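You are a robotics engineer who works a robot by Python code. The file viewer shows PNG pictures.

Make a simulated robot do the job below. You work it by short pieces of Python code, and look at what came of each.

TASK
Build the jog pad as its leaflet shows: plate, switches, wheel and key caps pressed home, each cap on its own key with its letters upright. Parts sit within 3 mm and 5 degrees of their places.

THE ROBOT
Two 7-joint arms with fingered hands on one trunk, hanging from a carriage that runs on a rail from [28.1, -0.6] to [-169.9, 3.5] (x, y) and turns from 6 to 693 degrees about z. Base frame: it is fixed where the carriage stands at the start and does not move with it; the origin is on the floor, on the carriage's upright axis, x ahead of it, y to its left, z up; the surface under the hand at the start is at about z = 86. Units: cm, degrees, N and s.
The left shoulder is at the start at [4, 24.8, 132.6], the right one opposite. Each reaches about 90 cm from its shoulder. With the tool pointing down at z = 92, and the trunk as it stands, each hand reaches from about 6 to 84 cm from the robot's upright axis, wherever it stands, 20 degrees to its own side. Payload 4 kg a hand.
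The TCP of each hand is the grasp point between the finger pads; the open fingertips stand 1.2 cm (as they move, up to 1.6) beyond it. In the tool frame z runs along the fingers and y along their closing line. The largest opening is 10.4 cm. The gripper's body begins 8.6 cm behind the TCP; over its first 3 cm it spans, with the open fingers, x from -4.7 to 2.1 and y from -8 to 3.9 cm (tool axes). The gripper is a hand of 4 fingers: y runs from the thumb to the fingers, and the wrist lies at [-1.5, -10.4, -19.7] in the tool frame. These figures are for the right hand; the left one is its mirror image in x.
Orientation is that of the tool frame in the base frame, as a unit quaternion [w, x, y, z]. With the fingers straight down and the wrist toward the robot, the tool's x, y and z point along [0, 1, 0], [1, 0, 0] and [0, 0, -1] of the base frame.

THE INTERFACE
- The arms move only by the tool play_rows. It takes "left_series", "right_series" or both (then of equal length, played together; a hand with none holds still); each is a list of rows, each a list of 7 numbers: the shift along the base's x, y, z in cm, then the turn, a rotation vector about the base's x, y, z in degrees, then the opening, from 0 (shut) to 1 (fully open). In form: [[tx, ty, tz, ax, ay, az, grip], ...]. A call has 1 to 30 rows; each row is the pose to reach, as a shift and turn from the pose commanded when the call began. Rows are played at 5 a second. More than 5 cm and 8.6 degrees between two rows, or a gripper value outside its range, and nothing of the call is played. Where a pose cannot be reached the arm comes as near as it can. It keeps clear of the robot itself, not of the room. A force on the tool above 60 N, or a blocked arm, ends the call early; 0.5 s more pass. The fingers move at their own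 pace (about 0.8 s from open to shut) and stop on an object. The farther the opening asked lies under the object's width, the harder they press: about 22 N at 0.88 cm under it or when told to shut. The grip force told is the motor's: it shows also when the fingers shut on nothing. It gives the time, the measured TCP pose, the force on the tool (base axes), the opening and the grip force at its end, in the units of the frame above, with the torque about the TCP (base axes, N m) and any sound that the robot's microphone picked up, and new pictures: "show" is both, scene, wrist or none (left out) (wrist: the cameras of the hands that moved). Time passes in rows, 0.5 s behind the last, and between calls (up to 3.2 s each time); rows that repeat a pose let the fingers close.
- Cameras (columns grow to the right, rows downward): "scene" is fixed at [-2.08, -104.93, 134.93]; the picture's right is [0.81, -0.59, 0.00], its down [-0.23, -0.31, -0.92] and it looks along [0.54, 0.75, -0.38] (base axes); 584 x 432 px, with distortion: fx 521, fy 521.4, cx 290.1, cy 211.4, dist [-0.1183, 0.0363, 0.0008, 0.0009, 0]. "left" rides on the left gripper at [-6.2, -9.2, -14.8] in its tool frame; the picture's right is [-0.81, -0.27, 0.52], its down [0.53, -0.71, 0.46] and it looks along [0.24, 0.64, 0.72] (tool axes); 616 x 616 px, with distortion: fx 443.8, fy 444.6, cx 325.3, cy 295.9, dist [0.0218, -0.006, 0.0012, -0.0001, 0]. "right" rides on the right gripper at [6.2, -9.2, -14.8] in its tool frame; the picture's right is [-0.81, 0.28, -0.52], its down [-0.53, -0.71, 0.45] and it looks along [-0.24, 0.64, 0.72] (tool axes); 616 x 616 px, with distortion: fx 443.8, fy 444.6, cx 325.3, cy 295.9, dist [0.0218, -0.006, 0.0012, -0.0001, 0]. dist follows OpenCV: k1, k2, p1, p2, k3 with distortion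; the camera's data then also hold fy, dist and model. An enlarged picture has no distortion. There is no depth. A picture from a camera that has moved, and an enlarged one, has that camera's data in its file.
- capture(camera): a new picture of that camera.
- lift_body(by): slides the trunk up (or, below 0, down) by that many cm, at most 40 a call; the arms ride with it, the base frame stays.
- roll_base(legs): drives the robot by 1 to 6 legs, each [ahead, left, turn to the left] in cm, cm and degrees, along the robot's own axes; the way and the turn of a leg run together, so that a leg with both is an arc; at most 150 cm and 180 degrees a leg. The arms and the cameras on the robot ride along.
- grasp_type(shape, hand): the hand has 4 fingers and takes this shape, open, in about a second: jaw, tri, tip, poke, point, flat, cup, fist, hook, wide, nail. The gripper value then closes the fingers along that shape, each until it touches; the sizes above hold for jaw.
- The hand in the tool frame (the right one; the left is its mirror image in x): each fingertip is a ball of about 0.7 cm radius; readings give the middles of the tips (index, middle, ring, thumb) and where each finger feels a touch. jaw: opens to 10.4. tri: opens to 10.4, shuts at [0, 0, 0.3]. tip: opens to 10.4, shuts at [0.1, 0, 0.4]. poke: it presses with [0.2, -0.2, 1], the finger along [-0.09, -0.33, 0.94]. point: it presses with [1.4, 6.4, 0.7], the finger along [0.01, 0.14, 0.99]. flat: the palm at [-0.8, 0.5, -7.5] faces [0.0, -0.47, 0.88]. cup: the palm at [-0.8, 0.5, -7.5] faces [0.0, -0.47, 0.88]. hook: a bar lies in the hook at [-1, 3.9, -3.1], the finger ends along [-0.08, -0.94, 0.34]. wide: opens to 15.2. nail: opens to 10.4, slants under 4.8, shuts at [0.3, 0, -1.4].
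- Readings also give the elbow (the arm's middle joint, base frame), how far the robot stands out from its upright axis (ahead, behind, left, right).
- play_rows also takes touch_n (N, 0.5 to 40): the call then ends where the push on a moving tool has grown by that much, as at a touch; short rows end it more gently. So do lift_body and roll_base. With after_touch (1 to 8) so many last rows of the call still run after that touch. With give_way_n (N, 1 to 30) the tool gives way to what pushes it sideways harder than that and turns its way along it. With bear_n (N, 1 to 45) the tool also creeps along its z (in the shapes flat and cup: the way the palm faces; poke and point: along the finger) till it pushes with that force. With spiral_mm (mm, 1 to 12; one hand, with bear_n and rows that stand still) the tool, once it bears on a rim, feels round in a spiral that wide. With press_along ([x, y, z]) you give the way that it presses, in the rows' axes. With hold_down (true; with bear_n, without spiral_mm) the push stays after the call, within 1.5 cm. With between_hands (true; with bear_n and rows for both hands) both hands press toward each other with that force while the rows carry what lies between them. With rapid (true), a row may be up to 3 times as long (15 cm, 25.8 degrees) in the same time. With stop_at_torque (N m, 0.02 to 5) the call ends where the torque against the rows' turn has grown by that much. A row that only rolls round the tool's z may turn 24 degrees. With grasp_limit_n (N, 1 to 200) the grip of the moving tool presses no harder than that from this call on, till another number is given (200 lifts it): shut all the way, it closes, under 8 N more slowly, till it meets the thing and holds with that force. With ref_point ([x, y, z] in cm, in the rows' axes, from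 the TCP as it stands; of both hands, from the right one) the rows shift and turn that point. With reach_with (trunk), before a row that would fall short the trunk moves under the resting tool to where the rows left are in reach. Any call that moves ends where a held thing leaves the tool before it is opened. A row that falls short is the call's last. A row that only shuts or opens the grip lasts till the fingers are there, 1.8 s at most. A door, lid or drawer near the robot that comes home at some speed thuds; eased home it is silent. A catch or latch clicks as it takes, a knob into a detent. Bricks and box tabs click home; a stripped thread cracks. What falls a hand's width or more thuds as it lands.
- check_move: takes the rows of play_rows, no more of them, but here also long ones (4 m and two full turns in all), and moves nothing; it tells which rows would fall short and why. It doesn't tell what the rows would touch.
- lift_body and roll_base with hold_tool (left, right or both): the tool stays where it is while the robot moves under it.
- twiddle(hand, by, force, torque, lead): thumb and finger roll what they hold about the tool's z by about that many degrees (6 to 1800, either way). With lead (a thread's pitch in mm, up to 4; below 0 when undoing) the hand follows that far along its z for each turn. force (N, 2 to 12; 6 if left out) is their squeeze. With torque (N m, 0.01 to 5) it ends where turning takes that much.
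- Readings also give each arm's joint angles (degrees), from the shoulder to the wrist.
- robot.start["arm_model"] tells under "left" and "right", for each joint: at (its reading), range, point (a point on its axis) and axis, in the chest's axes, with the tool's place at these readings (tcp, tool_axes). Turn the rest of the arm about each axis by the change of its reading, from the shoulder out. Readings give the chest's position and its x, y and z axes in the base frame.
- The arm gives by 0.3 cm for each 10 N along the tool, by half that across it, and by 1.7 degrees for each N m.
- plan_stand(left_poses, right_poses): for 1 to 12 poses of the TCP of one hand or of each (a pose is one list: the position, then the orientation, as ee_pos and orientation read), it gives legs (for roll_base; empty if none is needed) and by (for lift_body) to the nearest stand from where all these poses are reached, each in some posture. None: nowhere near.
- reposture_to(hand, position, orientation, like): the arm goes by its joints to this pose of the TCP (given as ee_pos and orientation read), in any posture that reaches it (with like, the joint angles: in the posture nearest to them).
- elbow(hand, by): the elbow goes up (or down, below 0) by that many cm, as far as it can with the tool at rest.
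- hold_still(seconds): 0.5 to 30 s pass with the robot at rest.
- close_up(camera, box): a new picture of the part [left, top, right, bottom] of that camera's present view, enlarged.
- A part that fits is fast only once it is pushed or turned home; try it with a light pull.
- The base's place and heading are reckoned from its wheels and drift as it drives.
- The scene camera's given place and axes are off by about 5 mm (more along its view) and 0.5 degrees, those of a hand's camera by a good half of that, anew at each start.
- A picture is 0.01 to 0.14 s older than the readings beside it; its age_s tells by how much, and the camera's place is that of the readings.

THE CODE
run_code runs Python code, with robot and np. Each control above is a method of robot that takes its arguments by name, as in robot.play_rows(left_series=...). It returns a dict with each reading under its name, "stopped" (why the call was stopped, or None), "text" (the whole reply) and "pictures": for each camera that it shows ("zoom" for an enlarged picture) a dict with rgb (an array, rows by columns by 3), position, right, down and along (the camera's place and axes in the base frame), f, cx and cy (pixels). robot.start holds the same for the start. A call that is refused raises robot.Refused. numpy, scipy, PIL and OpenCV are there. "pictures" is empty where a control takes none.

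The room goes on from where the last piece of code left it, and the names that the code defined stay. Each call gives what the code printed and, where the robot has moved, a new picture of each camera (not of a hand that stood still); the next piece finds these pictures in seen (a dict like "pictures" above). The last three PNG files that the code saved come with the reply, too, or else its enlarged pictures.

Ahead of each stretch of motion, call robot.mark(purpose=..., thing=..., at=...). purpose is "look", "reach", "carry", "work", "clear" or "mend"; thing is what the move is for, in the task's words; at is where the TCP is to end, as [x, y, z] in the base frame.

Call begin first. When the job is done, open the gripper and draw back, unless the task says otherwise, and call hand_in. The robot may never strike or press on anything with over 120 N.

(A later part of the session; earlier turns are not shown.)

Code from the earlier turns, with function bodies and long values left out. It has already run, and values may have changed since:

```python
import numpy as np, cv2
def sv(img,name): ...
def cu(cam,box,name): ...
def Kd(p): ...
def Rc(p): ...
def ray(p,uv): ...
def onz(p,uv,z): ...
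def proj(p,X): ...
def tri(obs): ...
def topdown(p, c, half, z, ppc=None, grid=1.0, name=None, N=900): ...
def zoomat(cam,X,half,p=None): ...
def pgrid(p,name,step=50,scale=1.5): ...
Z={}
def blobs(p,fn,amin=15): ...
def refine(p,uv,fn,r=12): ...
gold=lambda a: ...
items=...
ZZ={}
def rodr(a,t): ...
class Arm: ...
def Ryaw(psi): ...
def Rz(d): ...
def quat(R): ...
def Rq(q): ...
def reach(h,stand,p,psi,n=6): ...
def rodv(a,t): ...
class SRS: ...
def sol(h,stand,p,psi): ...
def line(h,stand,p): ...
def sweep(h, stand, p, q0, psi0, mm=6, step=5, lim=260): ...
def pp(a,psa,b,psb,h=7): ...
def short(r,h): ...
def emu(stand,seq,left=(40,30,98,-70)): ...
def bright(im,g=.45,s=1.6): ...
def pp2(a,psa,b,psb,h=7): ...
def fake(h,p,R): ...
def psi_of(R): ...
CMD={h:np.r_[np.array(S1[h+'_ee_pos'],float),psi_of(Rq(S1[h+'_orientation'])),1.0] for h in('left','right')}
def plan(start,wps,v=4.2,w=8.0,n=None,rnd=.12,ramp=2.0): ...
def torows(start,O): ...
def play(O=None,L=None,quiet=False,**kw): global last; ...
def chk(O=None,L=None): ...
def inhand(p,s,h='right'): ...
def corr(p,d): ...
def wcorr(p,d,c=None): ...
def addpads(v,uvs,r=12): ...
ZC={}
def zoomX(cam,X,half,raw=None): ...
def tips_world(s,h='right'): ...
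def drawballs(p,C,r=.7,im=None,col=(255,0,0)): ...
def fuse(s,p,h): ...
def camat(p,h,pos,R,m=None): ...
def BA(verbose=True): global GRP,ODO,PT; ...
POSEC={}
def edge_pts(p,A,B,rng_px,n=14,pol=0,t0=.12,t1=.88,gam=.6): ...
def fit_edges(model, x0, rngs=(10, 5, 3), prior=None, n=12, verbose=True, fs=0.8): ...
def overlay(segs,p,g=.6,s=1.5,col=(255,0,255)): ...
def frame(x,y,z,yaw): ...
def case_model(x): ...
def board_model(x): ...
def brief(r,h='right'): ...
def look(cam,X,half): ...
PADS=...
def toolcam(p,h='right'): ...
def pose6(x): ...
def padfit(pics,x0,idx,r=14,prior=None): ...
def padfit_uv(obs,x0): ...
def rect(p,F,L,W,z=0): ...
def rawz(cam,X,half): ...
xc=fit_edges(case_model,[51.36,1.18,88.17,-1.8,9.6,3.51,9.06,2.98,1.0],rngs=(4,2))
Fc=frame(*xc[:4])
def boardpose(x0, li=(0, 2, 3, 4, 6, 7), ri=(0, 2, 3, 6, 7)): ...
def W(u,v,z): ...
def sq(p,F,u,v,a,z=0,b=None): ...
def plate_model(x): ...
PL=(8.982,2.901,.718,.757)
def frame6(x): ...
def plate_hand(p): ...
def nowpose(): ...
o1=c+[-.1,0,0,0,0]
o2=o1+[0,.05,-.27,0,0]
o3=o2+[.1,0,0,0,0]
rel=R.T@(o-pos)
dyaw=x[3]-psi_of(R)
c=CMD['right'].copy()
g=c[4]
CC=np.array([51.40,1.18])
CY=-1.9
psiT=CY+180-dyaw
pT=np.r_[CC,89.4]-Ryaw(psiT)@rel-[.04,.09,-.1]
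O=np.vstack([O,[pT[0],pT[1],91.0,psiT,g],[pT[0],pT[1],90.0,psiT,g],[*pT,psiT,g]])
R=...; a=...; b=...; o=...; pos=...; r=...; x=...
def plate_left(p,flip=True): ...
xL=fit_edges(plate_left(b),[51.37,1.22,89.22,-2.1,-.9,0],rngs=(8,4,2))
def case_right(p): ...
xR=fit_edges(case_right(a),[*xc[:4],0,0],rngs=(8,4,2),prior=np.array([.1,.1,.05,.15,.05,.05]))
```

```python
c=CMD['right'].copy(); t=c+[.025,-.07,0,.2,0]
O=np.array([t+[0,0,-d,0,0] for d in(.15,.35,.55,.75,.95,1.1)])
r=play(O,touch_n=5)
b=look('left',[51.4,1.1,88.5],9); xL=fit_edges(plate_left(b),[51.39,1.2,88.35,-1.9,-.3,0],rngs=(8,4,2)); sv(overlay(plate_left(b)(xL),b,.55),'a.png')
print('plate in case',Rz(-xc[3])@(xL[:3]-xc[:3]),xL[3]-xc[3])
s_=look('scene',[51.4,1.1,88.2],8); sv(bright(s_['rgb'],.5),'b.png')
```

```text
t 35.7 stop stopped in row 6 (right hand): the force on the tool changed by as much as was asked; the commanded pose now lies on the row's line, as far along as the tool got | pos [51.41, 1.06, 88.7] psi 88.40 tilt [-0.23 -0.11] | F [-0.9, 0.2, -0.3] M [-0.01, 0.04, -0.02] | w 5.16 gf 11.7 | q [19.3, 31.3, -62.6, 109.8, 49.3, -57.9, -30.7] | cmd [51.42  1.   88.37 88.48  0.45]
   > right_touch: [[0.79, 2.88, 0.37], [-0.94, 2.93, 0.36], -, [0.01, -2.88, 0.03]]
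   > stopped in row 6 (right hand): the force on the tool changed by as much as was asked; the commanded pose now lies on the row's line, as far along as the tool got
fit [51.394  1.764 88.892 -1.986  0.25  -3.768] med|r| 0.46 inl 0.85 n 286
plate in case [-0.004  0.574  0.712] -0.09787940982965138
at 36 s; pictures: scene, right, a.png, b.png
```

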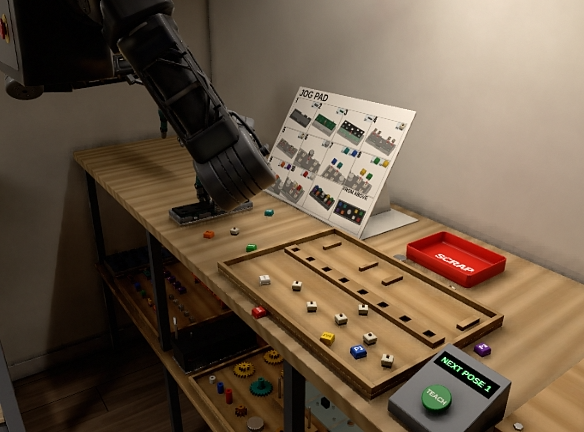

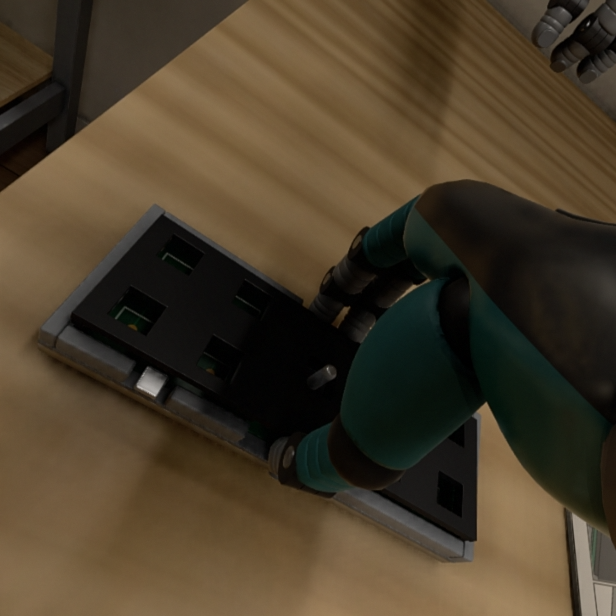

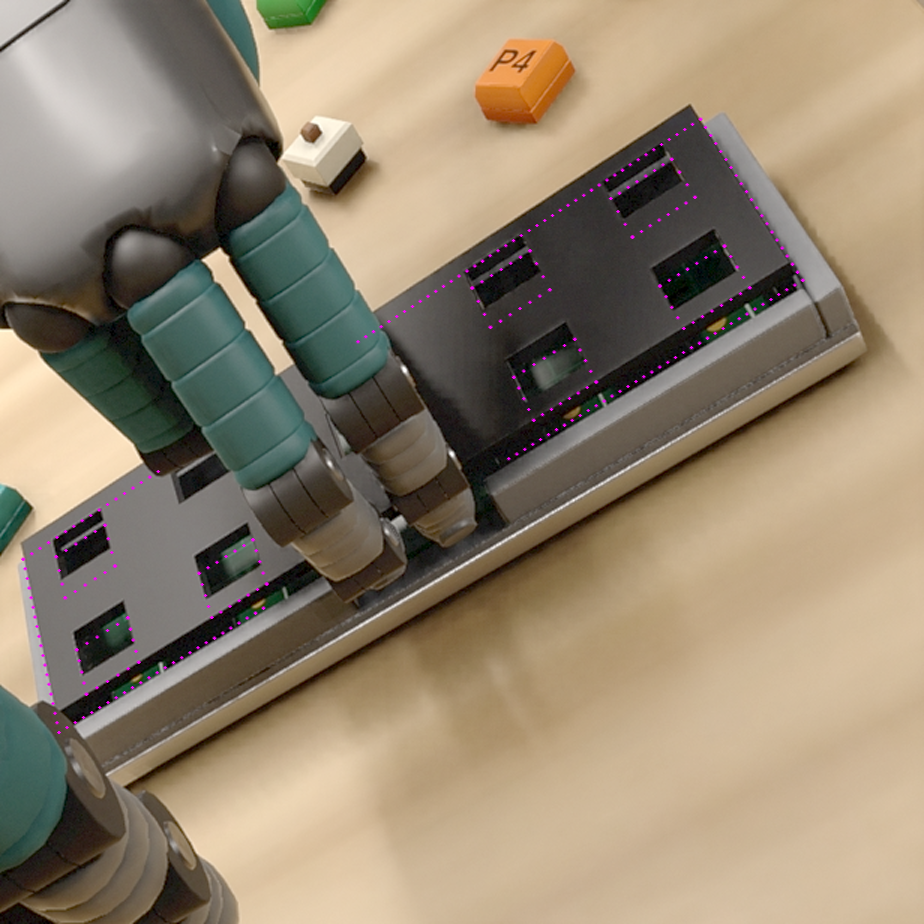

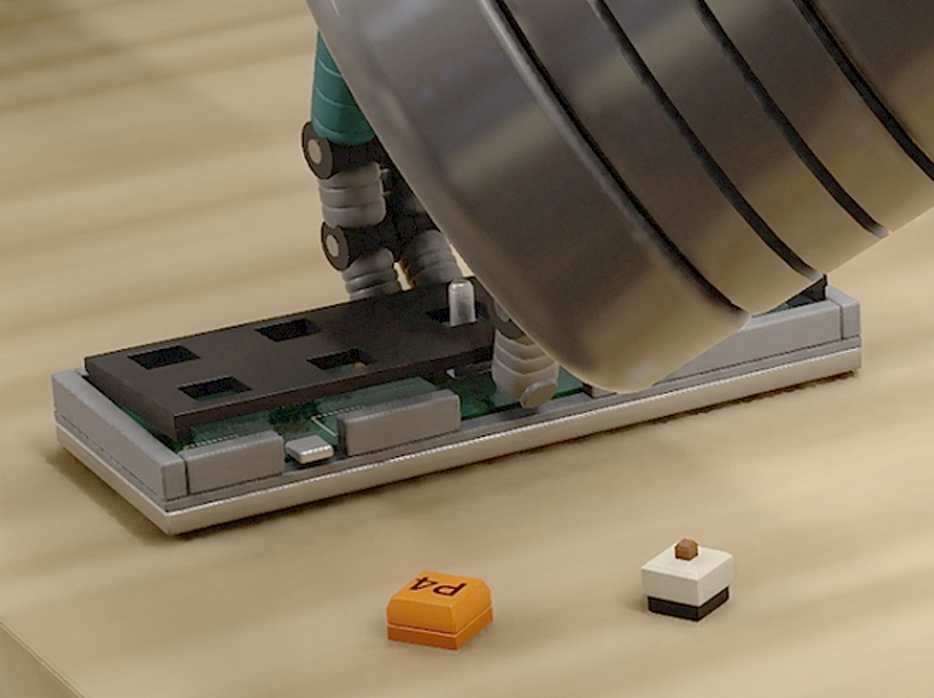

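```python
xL=fit_edges(plate_left(b),[51.39,1.15,88.8,-1.9,0,-4],rngs=(10,5,2)); sv(overlay(plate_left(b)(xL),b,.55),'a.png')
print('plate in case',Rz(-xc[3])@(xL[:3]-xc[:3]),xL[3]-xc[3])
a=look('right',[51.4,1.2,88.8],9); pos,R=nowpose()
x=fit_edges(plate_hand(a),[*(pos+R@[.04,.02,-.1]),psi_of(R)+89.8,0,4],rngs=(10,5,2.5))
xR=fit_edges(case_right(a),[*xc[:4],0,0],rngs=(8,4,2),prior=np.array([.1,.1,.05,.15,.05,.05])); sv(overlay(case_right(a)(xR)+plate_hand(a)(x),a,.55),'b.png')
print('plate in case (right cam)',Rz(-xR[3])@(x[:3]-xR[:3]),x[3]-180-xR[3],'tcp',pos,psi_of(R))
z1=look('right',Fc(-8,-3,0),2.2); z2=look('right',Fc(8,-3,0),2.2); sv(bright(np.hstack([z1['rgb'],z2['rgb']]),.45,1),'c.png')
```

```text
fit [51.375  1.161 88.932 -2.016  0.366 -3.928] med|r| 0.31 inl 0.92 n 408
plate in case [-0.002 -0.029  0.753] -0.12709054067447645
fit [ 51.334   1.005  88.82  177.735  -0.095   3.834] med|r| 0.38 inl 0.89 n 317
fit [51.388  1.062 88.228 -1.981 -0.     0.   ] med|r| 0.50 inl 0.93 n 102
plate in case (right cam) [-0.052 -0.058  0.592] -0.2835882461107846 tcp [51.374  0.961 88.711] 88.48406862381717
at 36 s; pictures: a.png, b.png, c.png
```

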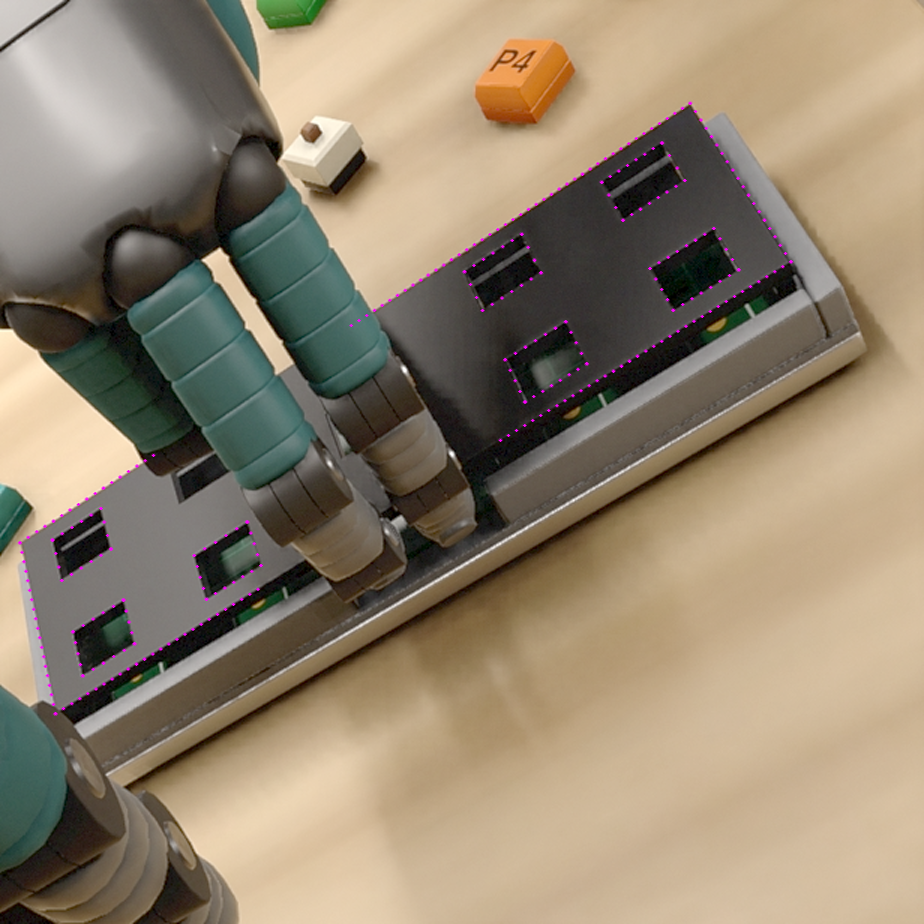

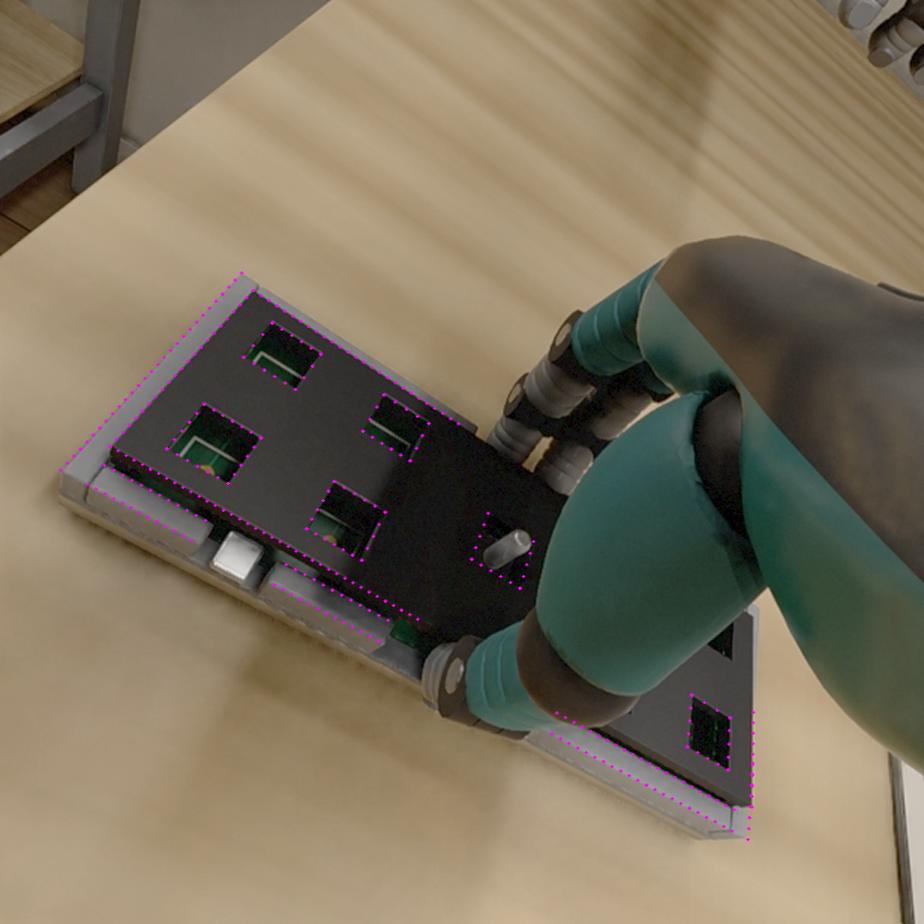

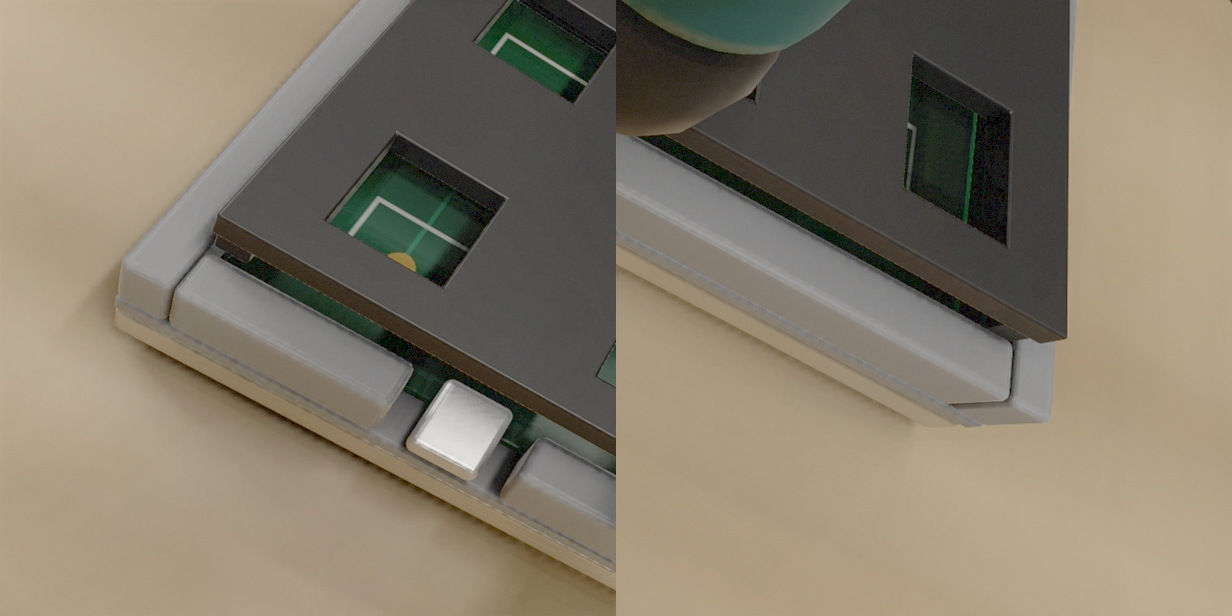

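```python
CMD['right'][2]=88.85
c=CMD['right'].copy(); t=c+[.02,.11,0,.2,0]
O=np.array([t+[0,0,-d,0,0] for d in(-.03,0.05,.2,.35,.5,.62)])
r=play(O,touch_n=5)
b=look('left',[51.4,1.1,88.5],9); sv(bright(b['rgb'],.55),'a.png')
s_=look('scene',[51.4,1.1,88.2],8); sv(bright(s_['rgb'],.5),'b.png')
```

```text
t 37.2 stop None | pos [51.51, 1.14, 88.41] psi 88.40 tilt [-0.11  0.  ] | F [-0.6, 0.4, 4.3] M [0.15, -0.01, 0.01] | w 5.16 gf 11.3 | q [19.1, 31.1, -62.7, 109.1, 49.4, -57.1, -31.3] | cmd [51.44  1.11 88.23 88.68  0.45]
   > right_touch: [[0.79, 2.75, 0.39], [-0.97, 2.93, 0.64], -, [-0.03, -3.02, 0.01]]
at 37 s; pictures: scene, right, a.png, b.png
```

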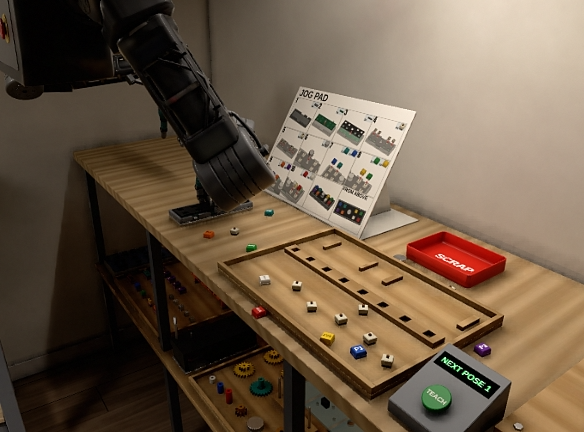

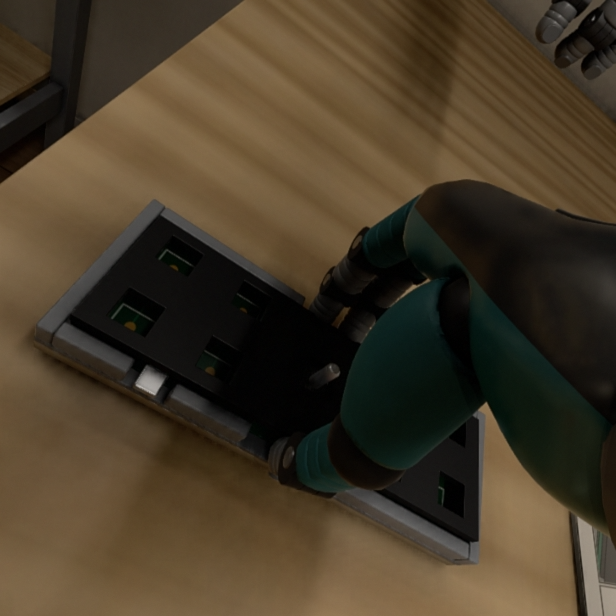

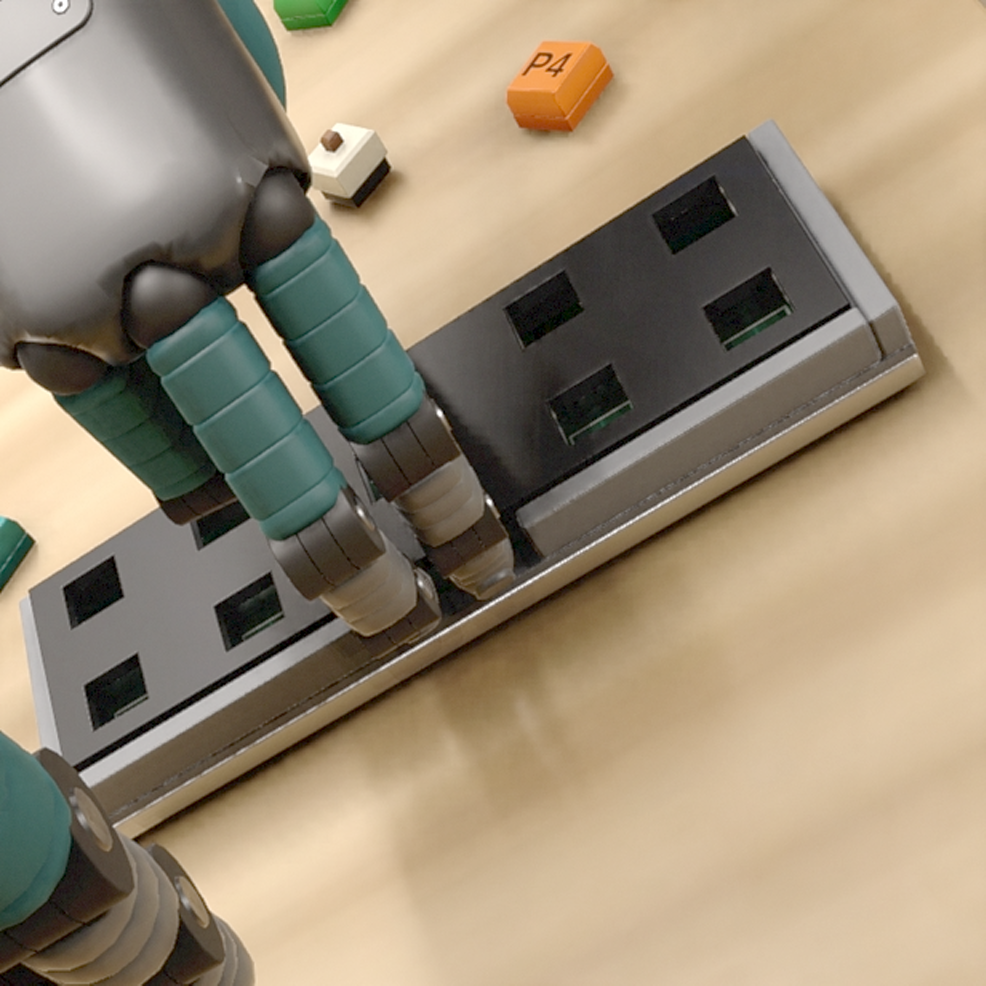

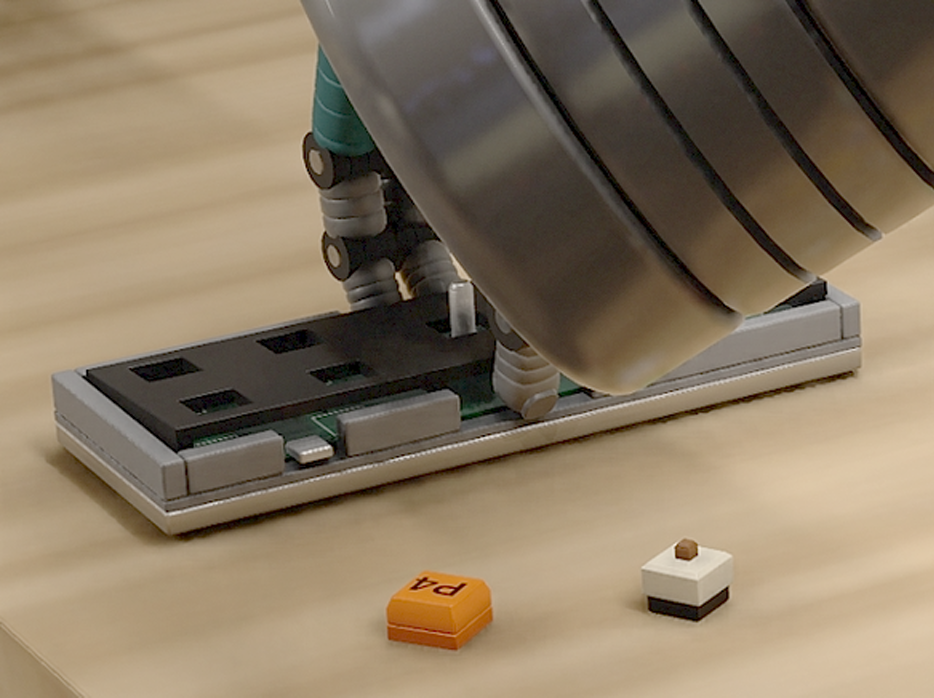

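```python
c=CMD['right'].copy()
robot.mark(purpose='work',thing='plate',at=[51.4,1.2,89.2])
O=np.array([[*c[:4],.63],[c[0],c[1],c[2]+.7,c[3],.63],[c[0],c[1],89.9,88.3,.6],[51.38,1.1,90.1,88.2,.4],[51.38,1.1,89.9,88.2,.27]])
r=play(O); print(r['right_fingertips'])
b=look('left',[51.4,1.1,88.3],9); xL=fit_edges(plate_left(b),[51.39,1.19,88.2,-1.9,0,0],rngs=(8,4,2)); sv(overlay(plate_left(b)(xL),b,.55),'a.png')
print('plate in case',Rz(-xc[3])@(xL[:3]-xc[:3]),xL[3]-xc[3])
s_=look('scene',[51.4,1.1,88.2],8); sv(bright(s_['rgb'],.5),'b.png')
```

```text
t 39.7 stop None | pos [51.5, 1.11, 89.77] psi 88.40 tilt [-0.11  0.12] | F [0.1, 0.8, 0.2] M [0.0, -0.02, -0.02] | w 3.49 gf 3.2 | q [19.7, 31.6, -62.2, 111.3, 49.5, -58.7, -29.9] | cmd [51.38  1.1  89.9  88.2   0.27]
[[0.9, 2.28, 0.44], [-0.87, 2.24, 0.37], [-2.48, -0.77, -5.53], [0.16, -2.36, 0.33]]
fit [51.459  1.223 88.151 -1.99  -0.107  0.114] med|r| 0.37 inl 0.94 n 407
plate in case [ 0.079  0.035 -0.028] -0.10186077299052188
at 40 s; pictures: scene, right, a.png, b.png
```

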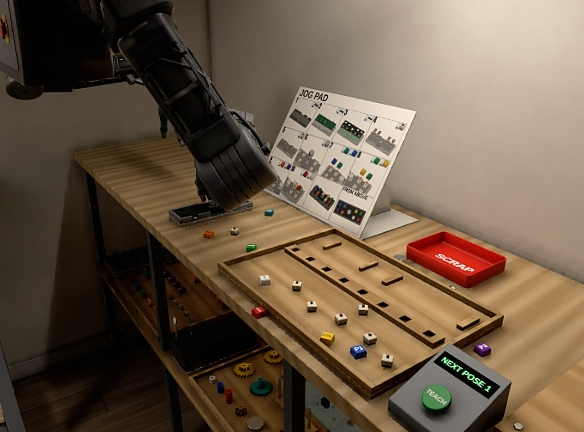

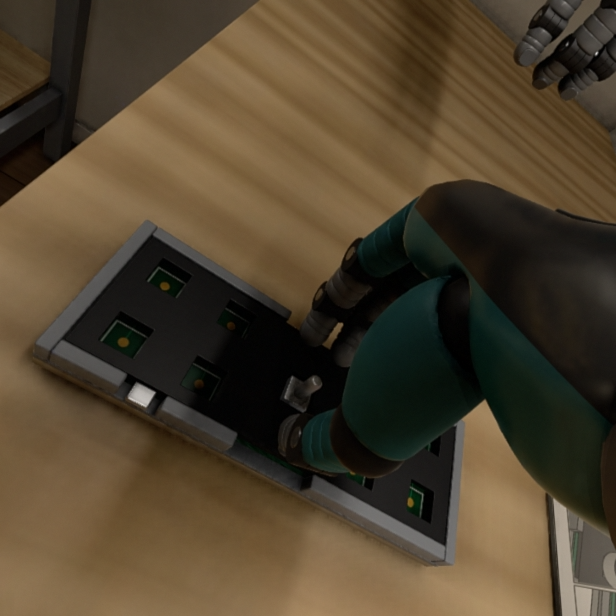

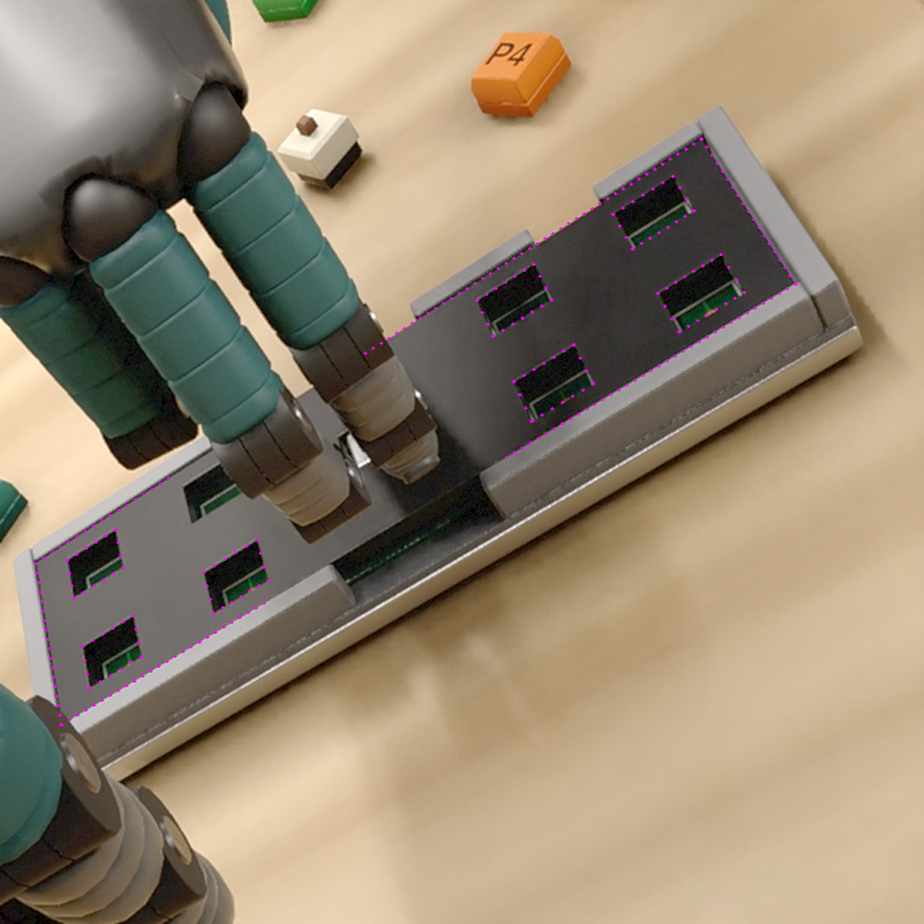

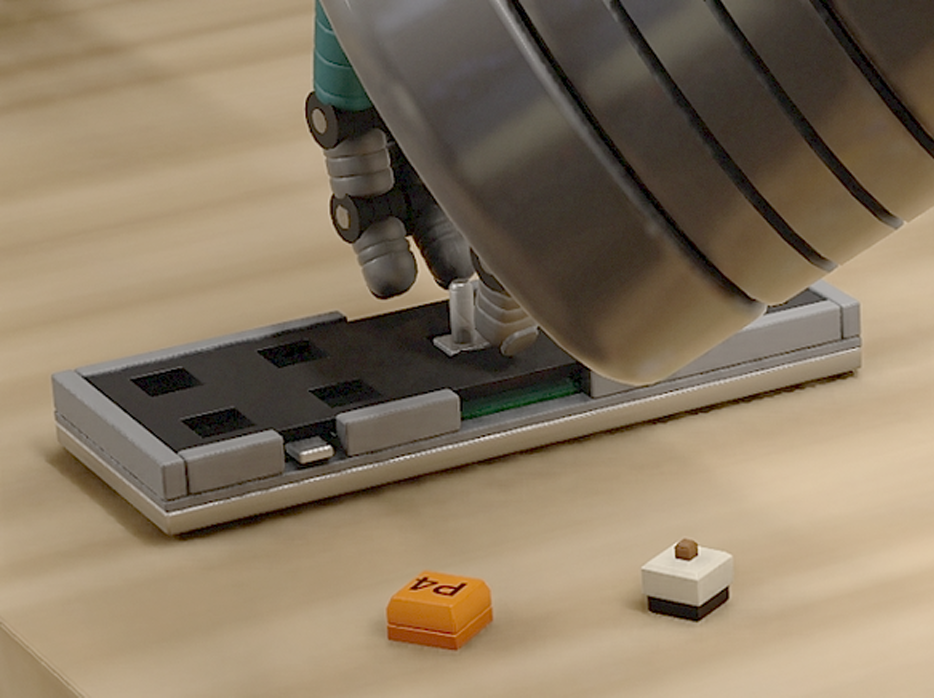

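```python
c=CMD['right'].copy()
r=play(np.array([c]*7),bear_n=25); print(r['text'])
b=look('left',[51.4,1.1,88.3],9); xL=fit_edges(plate_left(b),xL,rngs=(4,2))
print('plate in case',Rz(-xc[3])@(xL[:3]-xc[:3]),xL[3]-xc[3]); sv(bright(b['rgb'],.55),'a.png')
```

```text
t 41.9 stop None | pos [51.63, 1.26, 89.15] psi 87.94 tilt [-0.12 -0.23] | F [-2.1, -4.2, 25.9] M [-0.34, 0.21, 0.07] | w 2.84 gf 5.4 | q [19.4, 31.1, -62.4, 110.3, 48.9, -58.2, -29.8] | cmd [51.38  1.1  89.9  88.2   0.27]
   > right_touch: [[0.89, 1.92, 1.2], -, -, [0.72, -2.46, 1.12]]
   > heard: snap
time: 41.9
left_ee_pos: [54.18, 26.8, 98.98]
left_orientation: [0.001, 0.999, 0.042, 0.0]
left_contact_force: [-0.4, 0.3, -0.2]
left_mean force: [-0.16, 0.34, -0.12]
left_moment: [0.05, 0.0, -0.02]
left_width: 10.37
left_gripper_force: 0.1
left_shape: jaw
left_fingertips: [[-0.54, 5.79, 0.32], [1.11, 5.93, 0.43], [2.78, 5.97, 0.02], [0.05, -5.91, 0.22]]
left_joint angles: [-16.4, 50.3, 1.4, 122.1, 81.3, -78.3, -63.3]
left_elbow: [21.48, 49.18, 117.35]
right_ee_pos: [51.63, 1.26, 89.15]
right_orientation: [-0.001, 0.018, 1.0, -0.002]
right_contact_force: [-2.1, -4.2, 25.9]
right_mean force: [-1.29, -2.27, 18.98]
right_moment: [-0.34, 0.21, 0.07]
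right_width: 2.84
right_gripper_force: 5.4
right_shape: tri
right_fingertips: [[0.89, 1.87, 0.26], [-0.88, 1.7, 0.15], [-2.46, -0.68, -6.03], [0.24, -2.13, 0.17]]
right_touch: [[0.89, 1.92, 1.2], -, -, [0.72, -2.46, 1.12]]
right_joint angles: [19.4, 31.1, -62.4, 110.3, 48.9, -58.2, -29.8]
right_elbow: [35.34, -39.57, 110.64]
right joints allow a turn about the tool's z of: [120.0, -190.0]
trunk travel left (down, up): [-50.1, 26.2]
robot x, y, heading: [20.24, -0.89, -0.2]
stands out: [39.7, 9.4, 57.9, 46.8]
chest position: [20.27, -0.5, 137.83]
chest axes: [[1.0, -0.0014, 0.0006], [0.0014, 1.0, -0.0007], [-0.0006, 0.0007, 1.0]]
heard: snap
fit [51.341  1.349 88.176 -1.947 -0.12   0.226] med|r| 0.41 inl 0.87 n 408
plate in case [-0.043  0.158 -0.003] -0.05844719919050956
at 42 s; pictures: scene, right, a.png
```

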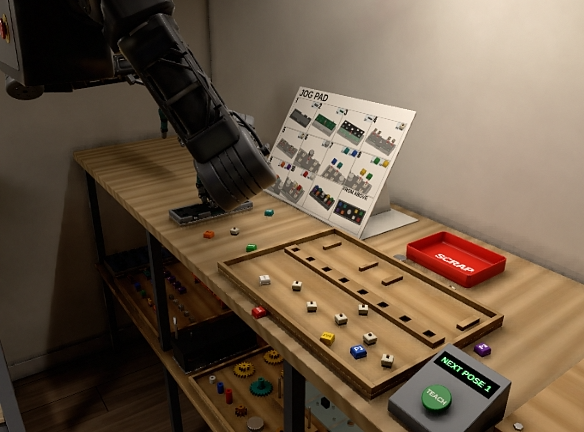

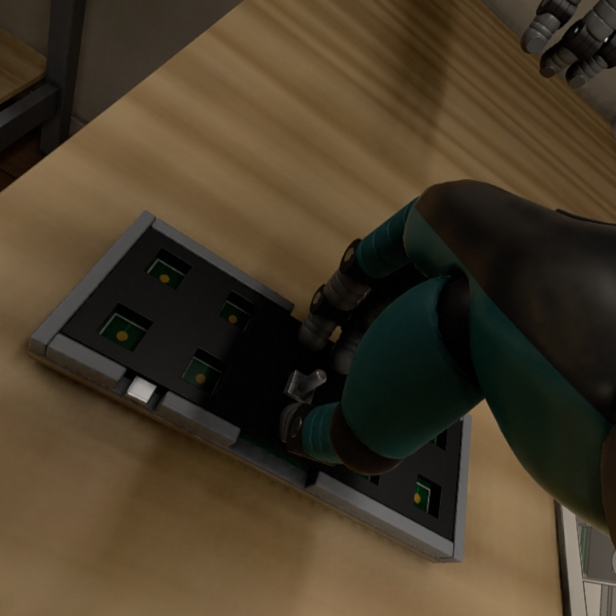

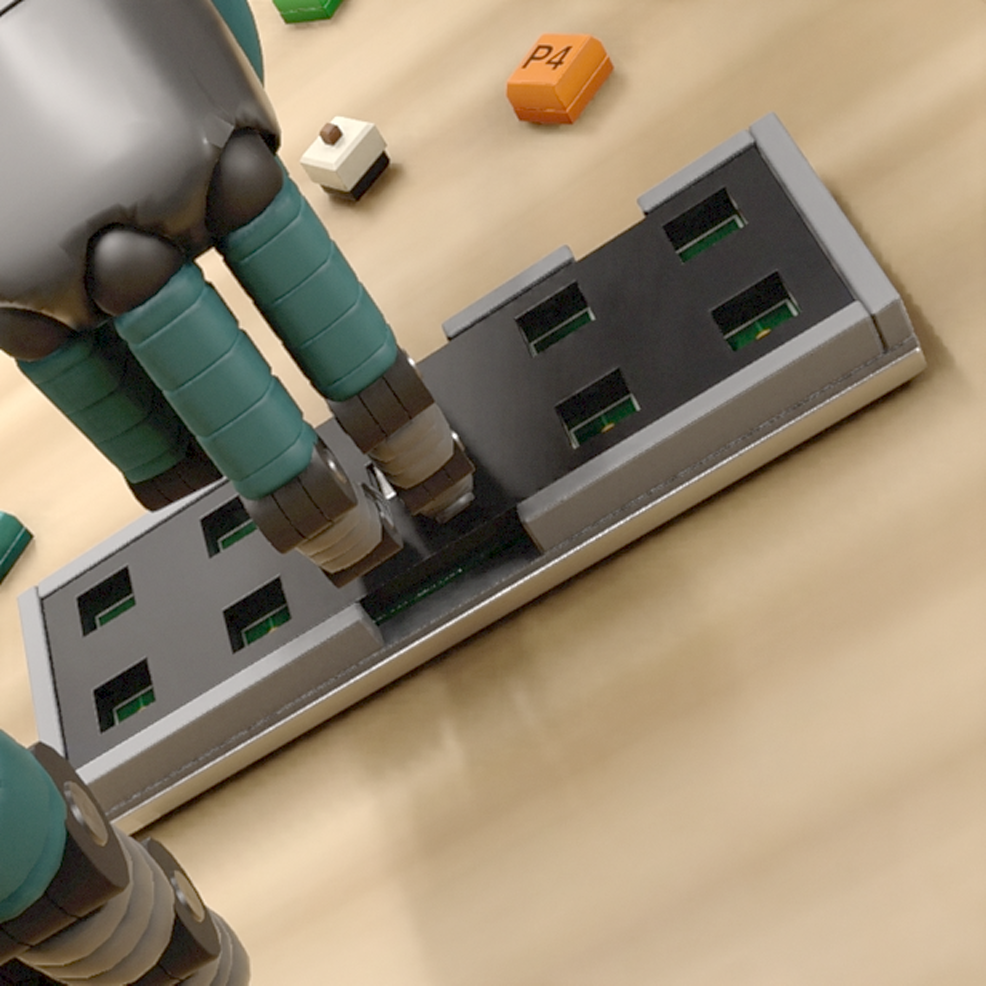

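```python
def box_edges(p,F,a,z0,z1,b=None,top=True,bottom=True,vert=True,Rm=None):
    # visible edges of a box (half sizes a,b; heights z0..z1) in frame F
    b=a if b is None else b
    o=F(0,0,0); Rm=np.c_[F(1,0,0)-o,F(0,1,0)-o,F(0,0,1)-o]; cam=Rm.T@(p['position']-o)
    cs=[(a,b),(a,-b),(-a,-b),(-a,b)]; vis=[cam[0]>a,cam[1]<-b,cam[0]<-a,cam[1]>b]; out=[]
    for i in range(4):
        c0,c1=cs[i],cs[(i+1)%4]
        if top: out.append((p,F(*c0,z1),F(*c1,z1)))
        if bottom and vis[i]: out.append((p,F(*c0,z0),F(*c1,z0)))
        if vert and (vis[i] or vis[i-1]): out.append((p,F(*c0,z0),F(*c0,z1)))
    return out
def stable(model,x0):
    # keep the edge list fixed while the fit moves
    return model
def sw_edges(p,F,d,F0=None):
    A,hA,B,hB,Cs,hC=d; F0=F0 or F
    o=F0(0,0,0); Rm=np.c_[F0(1,0,0)-o,F0(0,1,0)-o,F0(0,0,1)-o]; cam=Rm.T@(p['position']-o)
    sg=[(1,1),(1,-1),(-1,-1),(-1,1)]; vis=[cam[0]>2,cam[1]<-2,cam[0]<-2,cam[1]>2]; far=[cam[0]<0,cam[1]>0,cam[0]>0,cam[1]<0]; out=[]
    ch=.07
    for i in range(4):
        s0,s1=np.array(sg[i]),np.array(sg[(i+1)%4])
        if far[i]: out.append((p,F(*(s0*A),hA-ch),F(*(s1*A),hA-ch)) if abs(cam[i%2])<.8*abs(cam[2]) else (p,F(*(s0*(A-ch)),hA),F(*(s1*(A-ch)),hA)))
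        if vis[i]:
            out.append((p,F(*(s0*A),0),F(*(s1*A),0)))
            if abs(cam[i%2])>.3*abs(cam[2]): out.append((p,F(*(s0*B),-hB),F(*(s1*B),-hB)))
        if vis[i]!=vis[i-1]:
            out.append((p,F(*(s0*A),0),F(*(s0*A),hA-ch))); out.append((p,F(*(s0*B),-hB),F(*(s0*B),-.12)))
        if far[i]: out.append((p,F(*(s0*Cs),hA+hC),F(*(s1*Cs),hA+hC)))
        if vis[i]: out.append((p,F(*(s0*Cs),hA),F(*(s1*Cs),hA)))
    return out
ZC['S0_l2']=look('left',[49.9,-12.6,87],1.5); ZC['S0_s']=ZC['p4_s']; ZC['S0_l0']=ZC['p4_l']
x0=[49.9,-12.6,86.72,30,.78,.66,.69,.5,.2,.36]; F0=frame(*x0[:4])
def m(x): return sum([sw_edges(ZC[v],frame(*(np.array(x[:4])+np.r_[x[10+3*k:13+3*k],0])),x[4:10],F0) for k,v in enumerate(('S0_l2','S0_s','S0_l0'))],[])
xs=fit_edges(m,x0+[0]*9,rngs=(8,5,3,2),n=8,prior=np.array([1,1,1,50]+[1]*6+[.03]*9))
def crop(im,p,X,s,r):
    u,v=((proj(p,X)+.5)*s).astype(int); im=np.pad(im,((r,r),(r,r),(0,0))); return im[v:v+2*r,u:u+2*r]
sv(np.hstack([crop(overlay(m(xs),ZC[v],.6,s),ZC[v],xs[:3]+[0,0,.2],s,230) for v,s in(('S0_l2',3),('S0_s',5),('S0_l0',2.4))]),'a.png')
```

```text
fit [ 49.889 -12.547  86.609  28.182   0.769   0.776   0.683   0.452   0.174   0.383  -0.042  -0.     -0.054   0.034  -0.005   0.001  -0.001   0.005   0.008] med|r| 0.21 inl 0.95 n 353
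at 42 s; pictures: a.png
```

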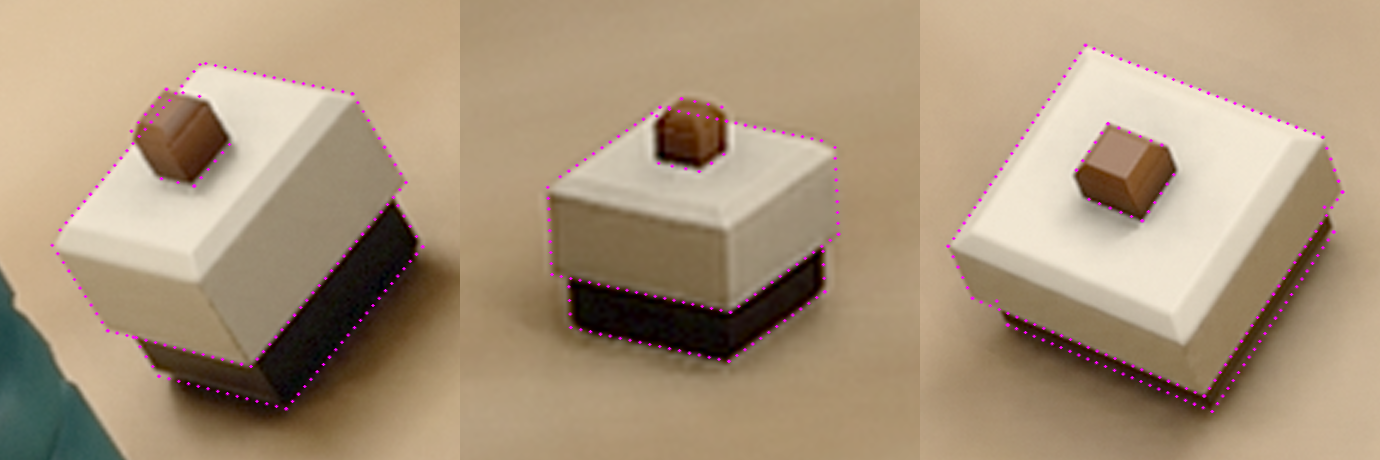

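```python
raw=robot.capture(camera='left')['pictures']['left']; sv(raw['rgb'],'a.png')
z1=robot.close_up(camera='left',box=[40,120,143,223])['pictures']['zoom']; z2=robot.close_up(camera='left',box=[0,40,103,143])['pictures']['zoom']
sv(np.hstack([z1['rgb'],z2['rgb']]),'b.png')
ims=[]
for k in('S0','S1','S5','S6'):
    x,y,_=items[k]; ims.append(bright(topdown(ZZ[k],(x+(.15 if k!='S6' else -.1),y-.2),.9,87.7 if k=='S0' else 88.2,N=330,grid=0),.6,1))
sv(np.hstack(ims),'c.png')
```

```text
at 42 s; pictures: a.png, b.png, c.png
```

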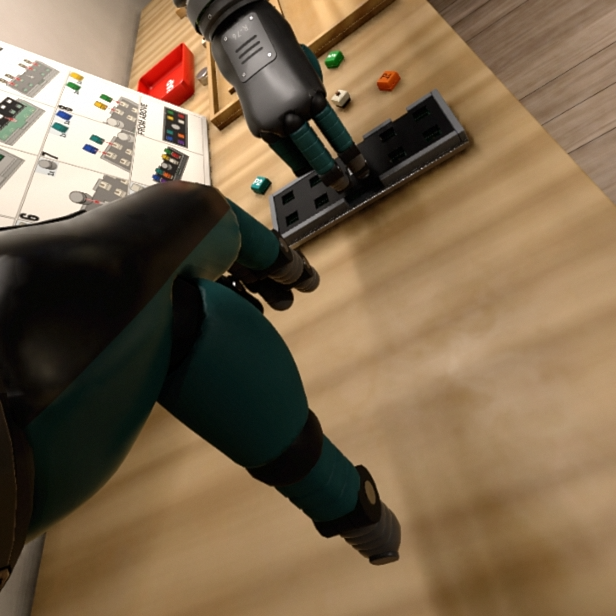

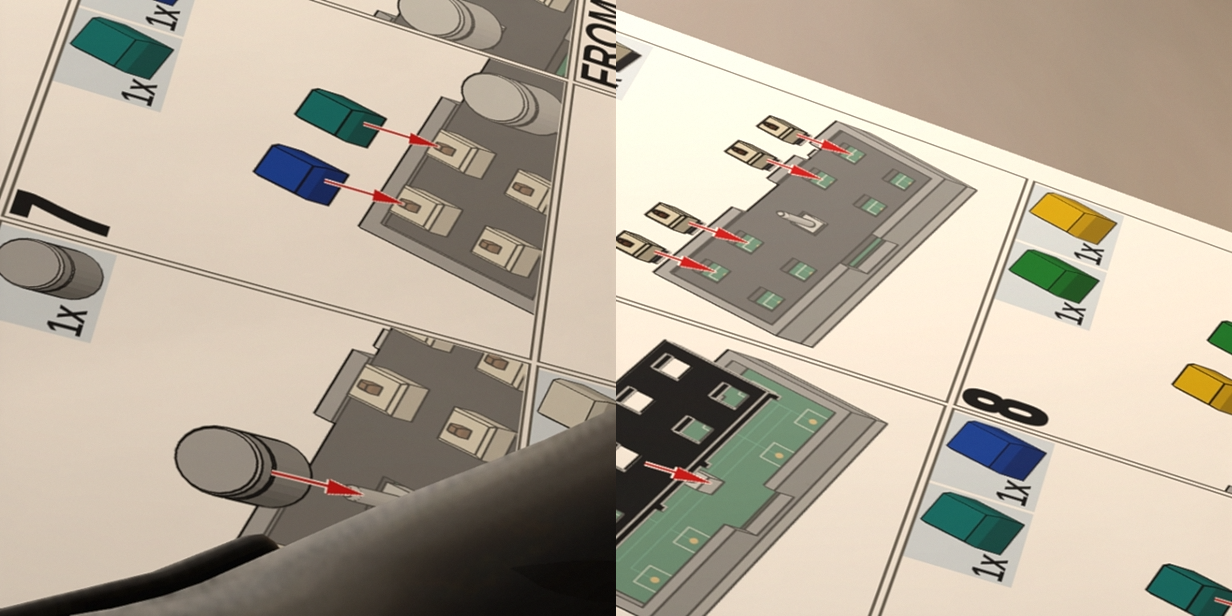

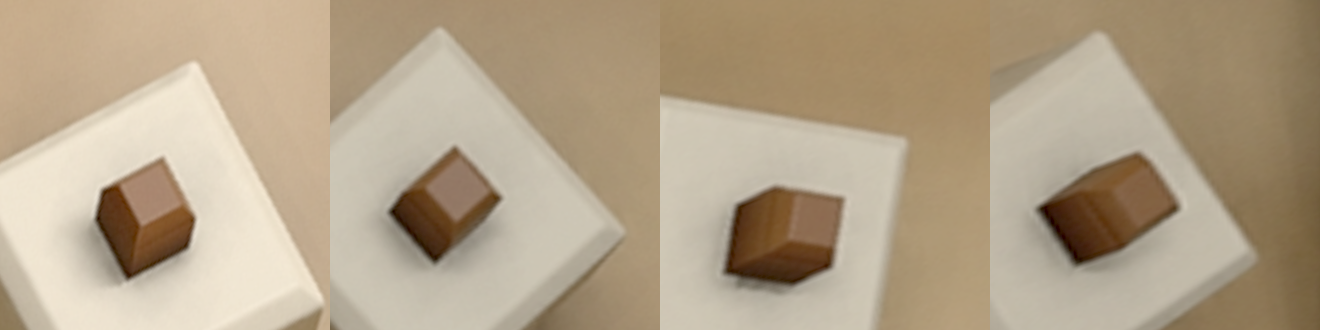

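```python
SWD=[.775,.78,.683,.46,.18,.385]
ZC['sw_s']=look('scene',[46.5,-53,87.5],9.5)
for k in('S1','S5','S6','P1','SET','HOME','STOP','P3','RUN','W'): ZC[k+'_r0']=camat(ZZ[k],'right',*POSEC['r0'])
for k in('P2','P4'): ZC[k+'_l0']=camat(ZZ[k],'left',*POSEC['l0'])
ZC['S8_r1']=camat(Z['S8_r1'],'right',*POSEC['r1']); ZC['W_r1']=camat(Z['W_r1'],'right',*POSEC['r1'])
sv(bright(ZC['sw_s']['rgb'],.7),'a.png')
for uv in[(568,355),(428,213),(262,129),(176,191),(68,2)]: print(onz(ZC['sw_r2'],uv,88.55))
sv(topdown(ZC['sw_r2'],(47,-52),13,88.1,grid=2),'b.png')
sv(bright(np.hstack([ZC['S8_r1']['rgb'],topdown(ZC['S8_r1'],(68,-56.5),2.5,87.35,N=616)]),.7,1),'c.png')
```

```text
[ 46.027 -41.074  88.55 ]
[ 43.93  -47.839  88.55 ]
[ 45.399 -53.438  88.55 ]
[ 50.1   -53.539  88.55 ]
[ 45.717 -59.741  88.55 ]
at 42 s; pictures: a.png, b.png, c.png
```

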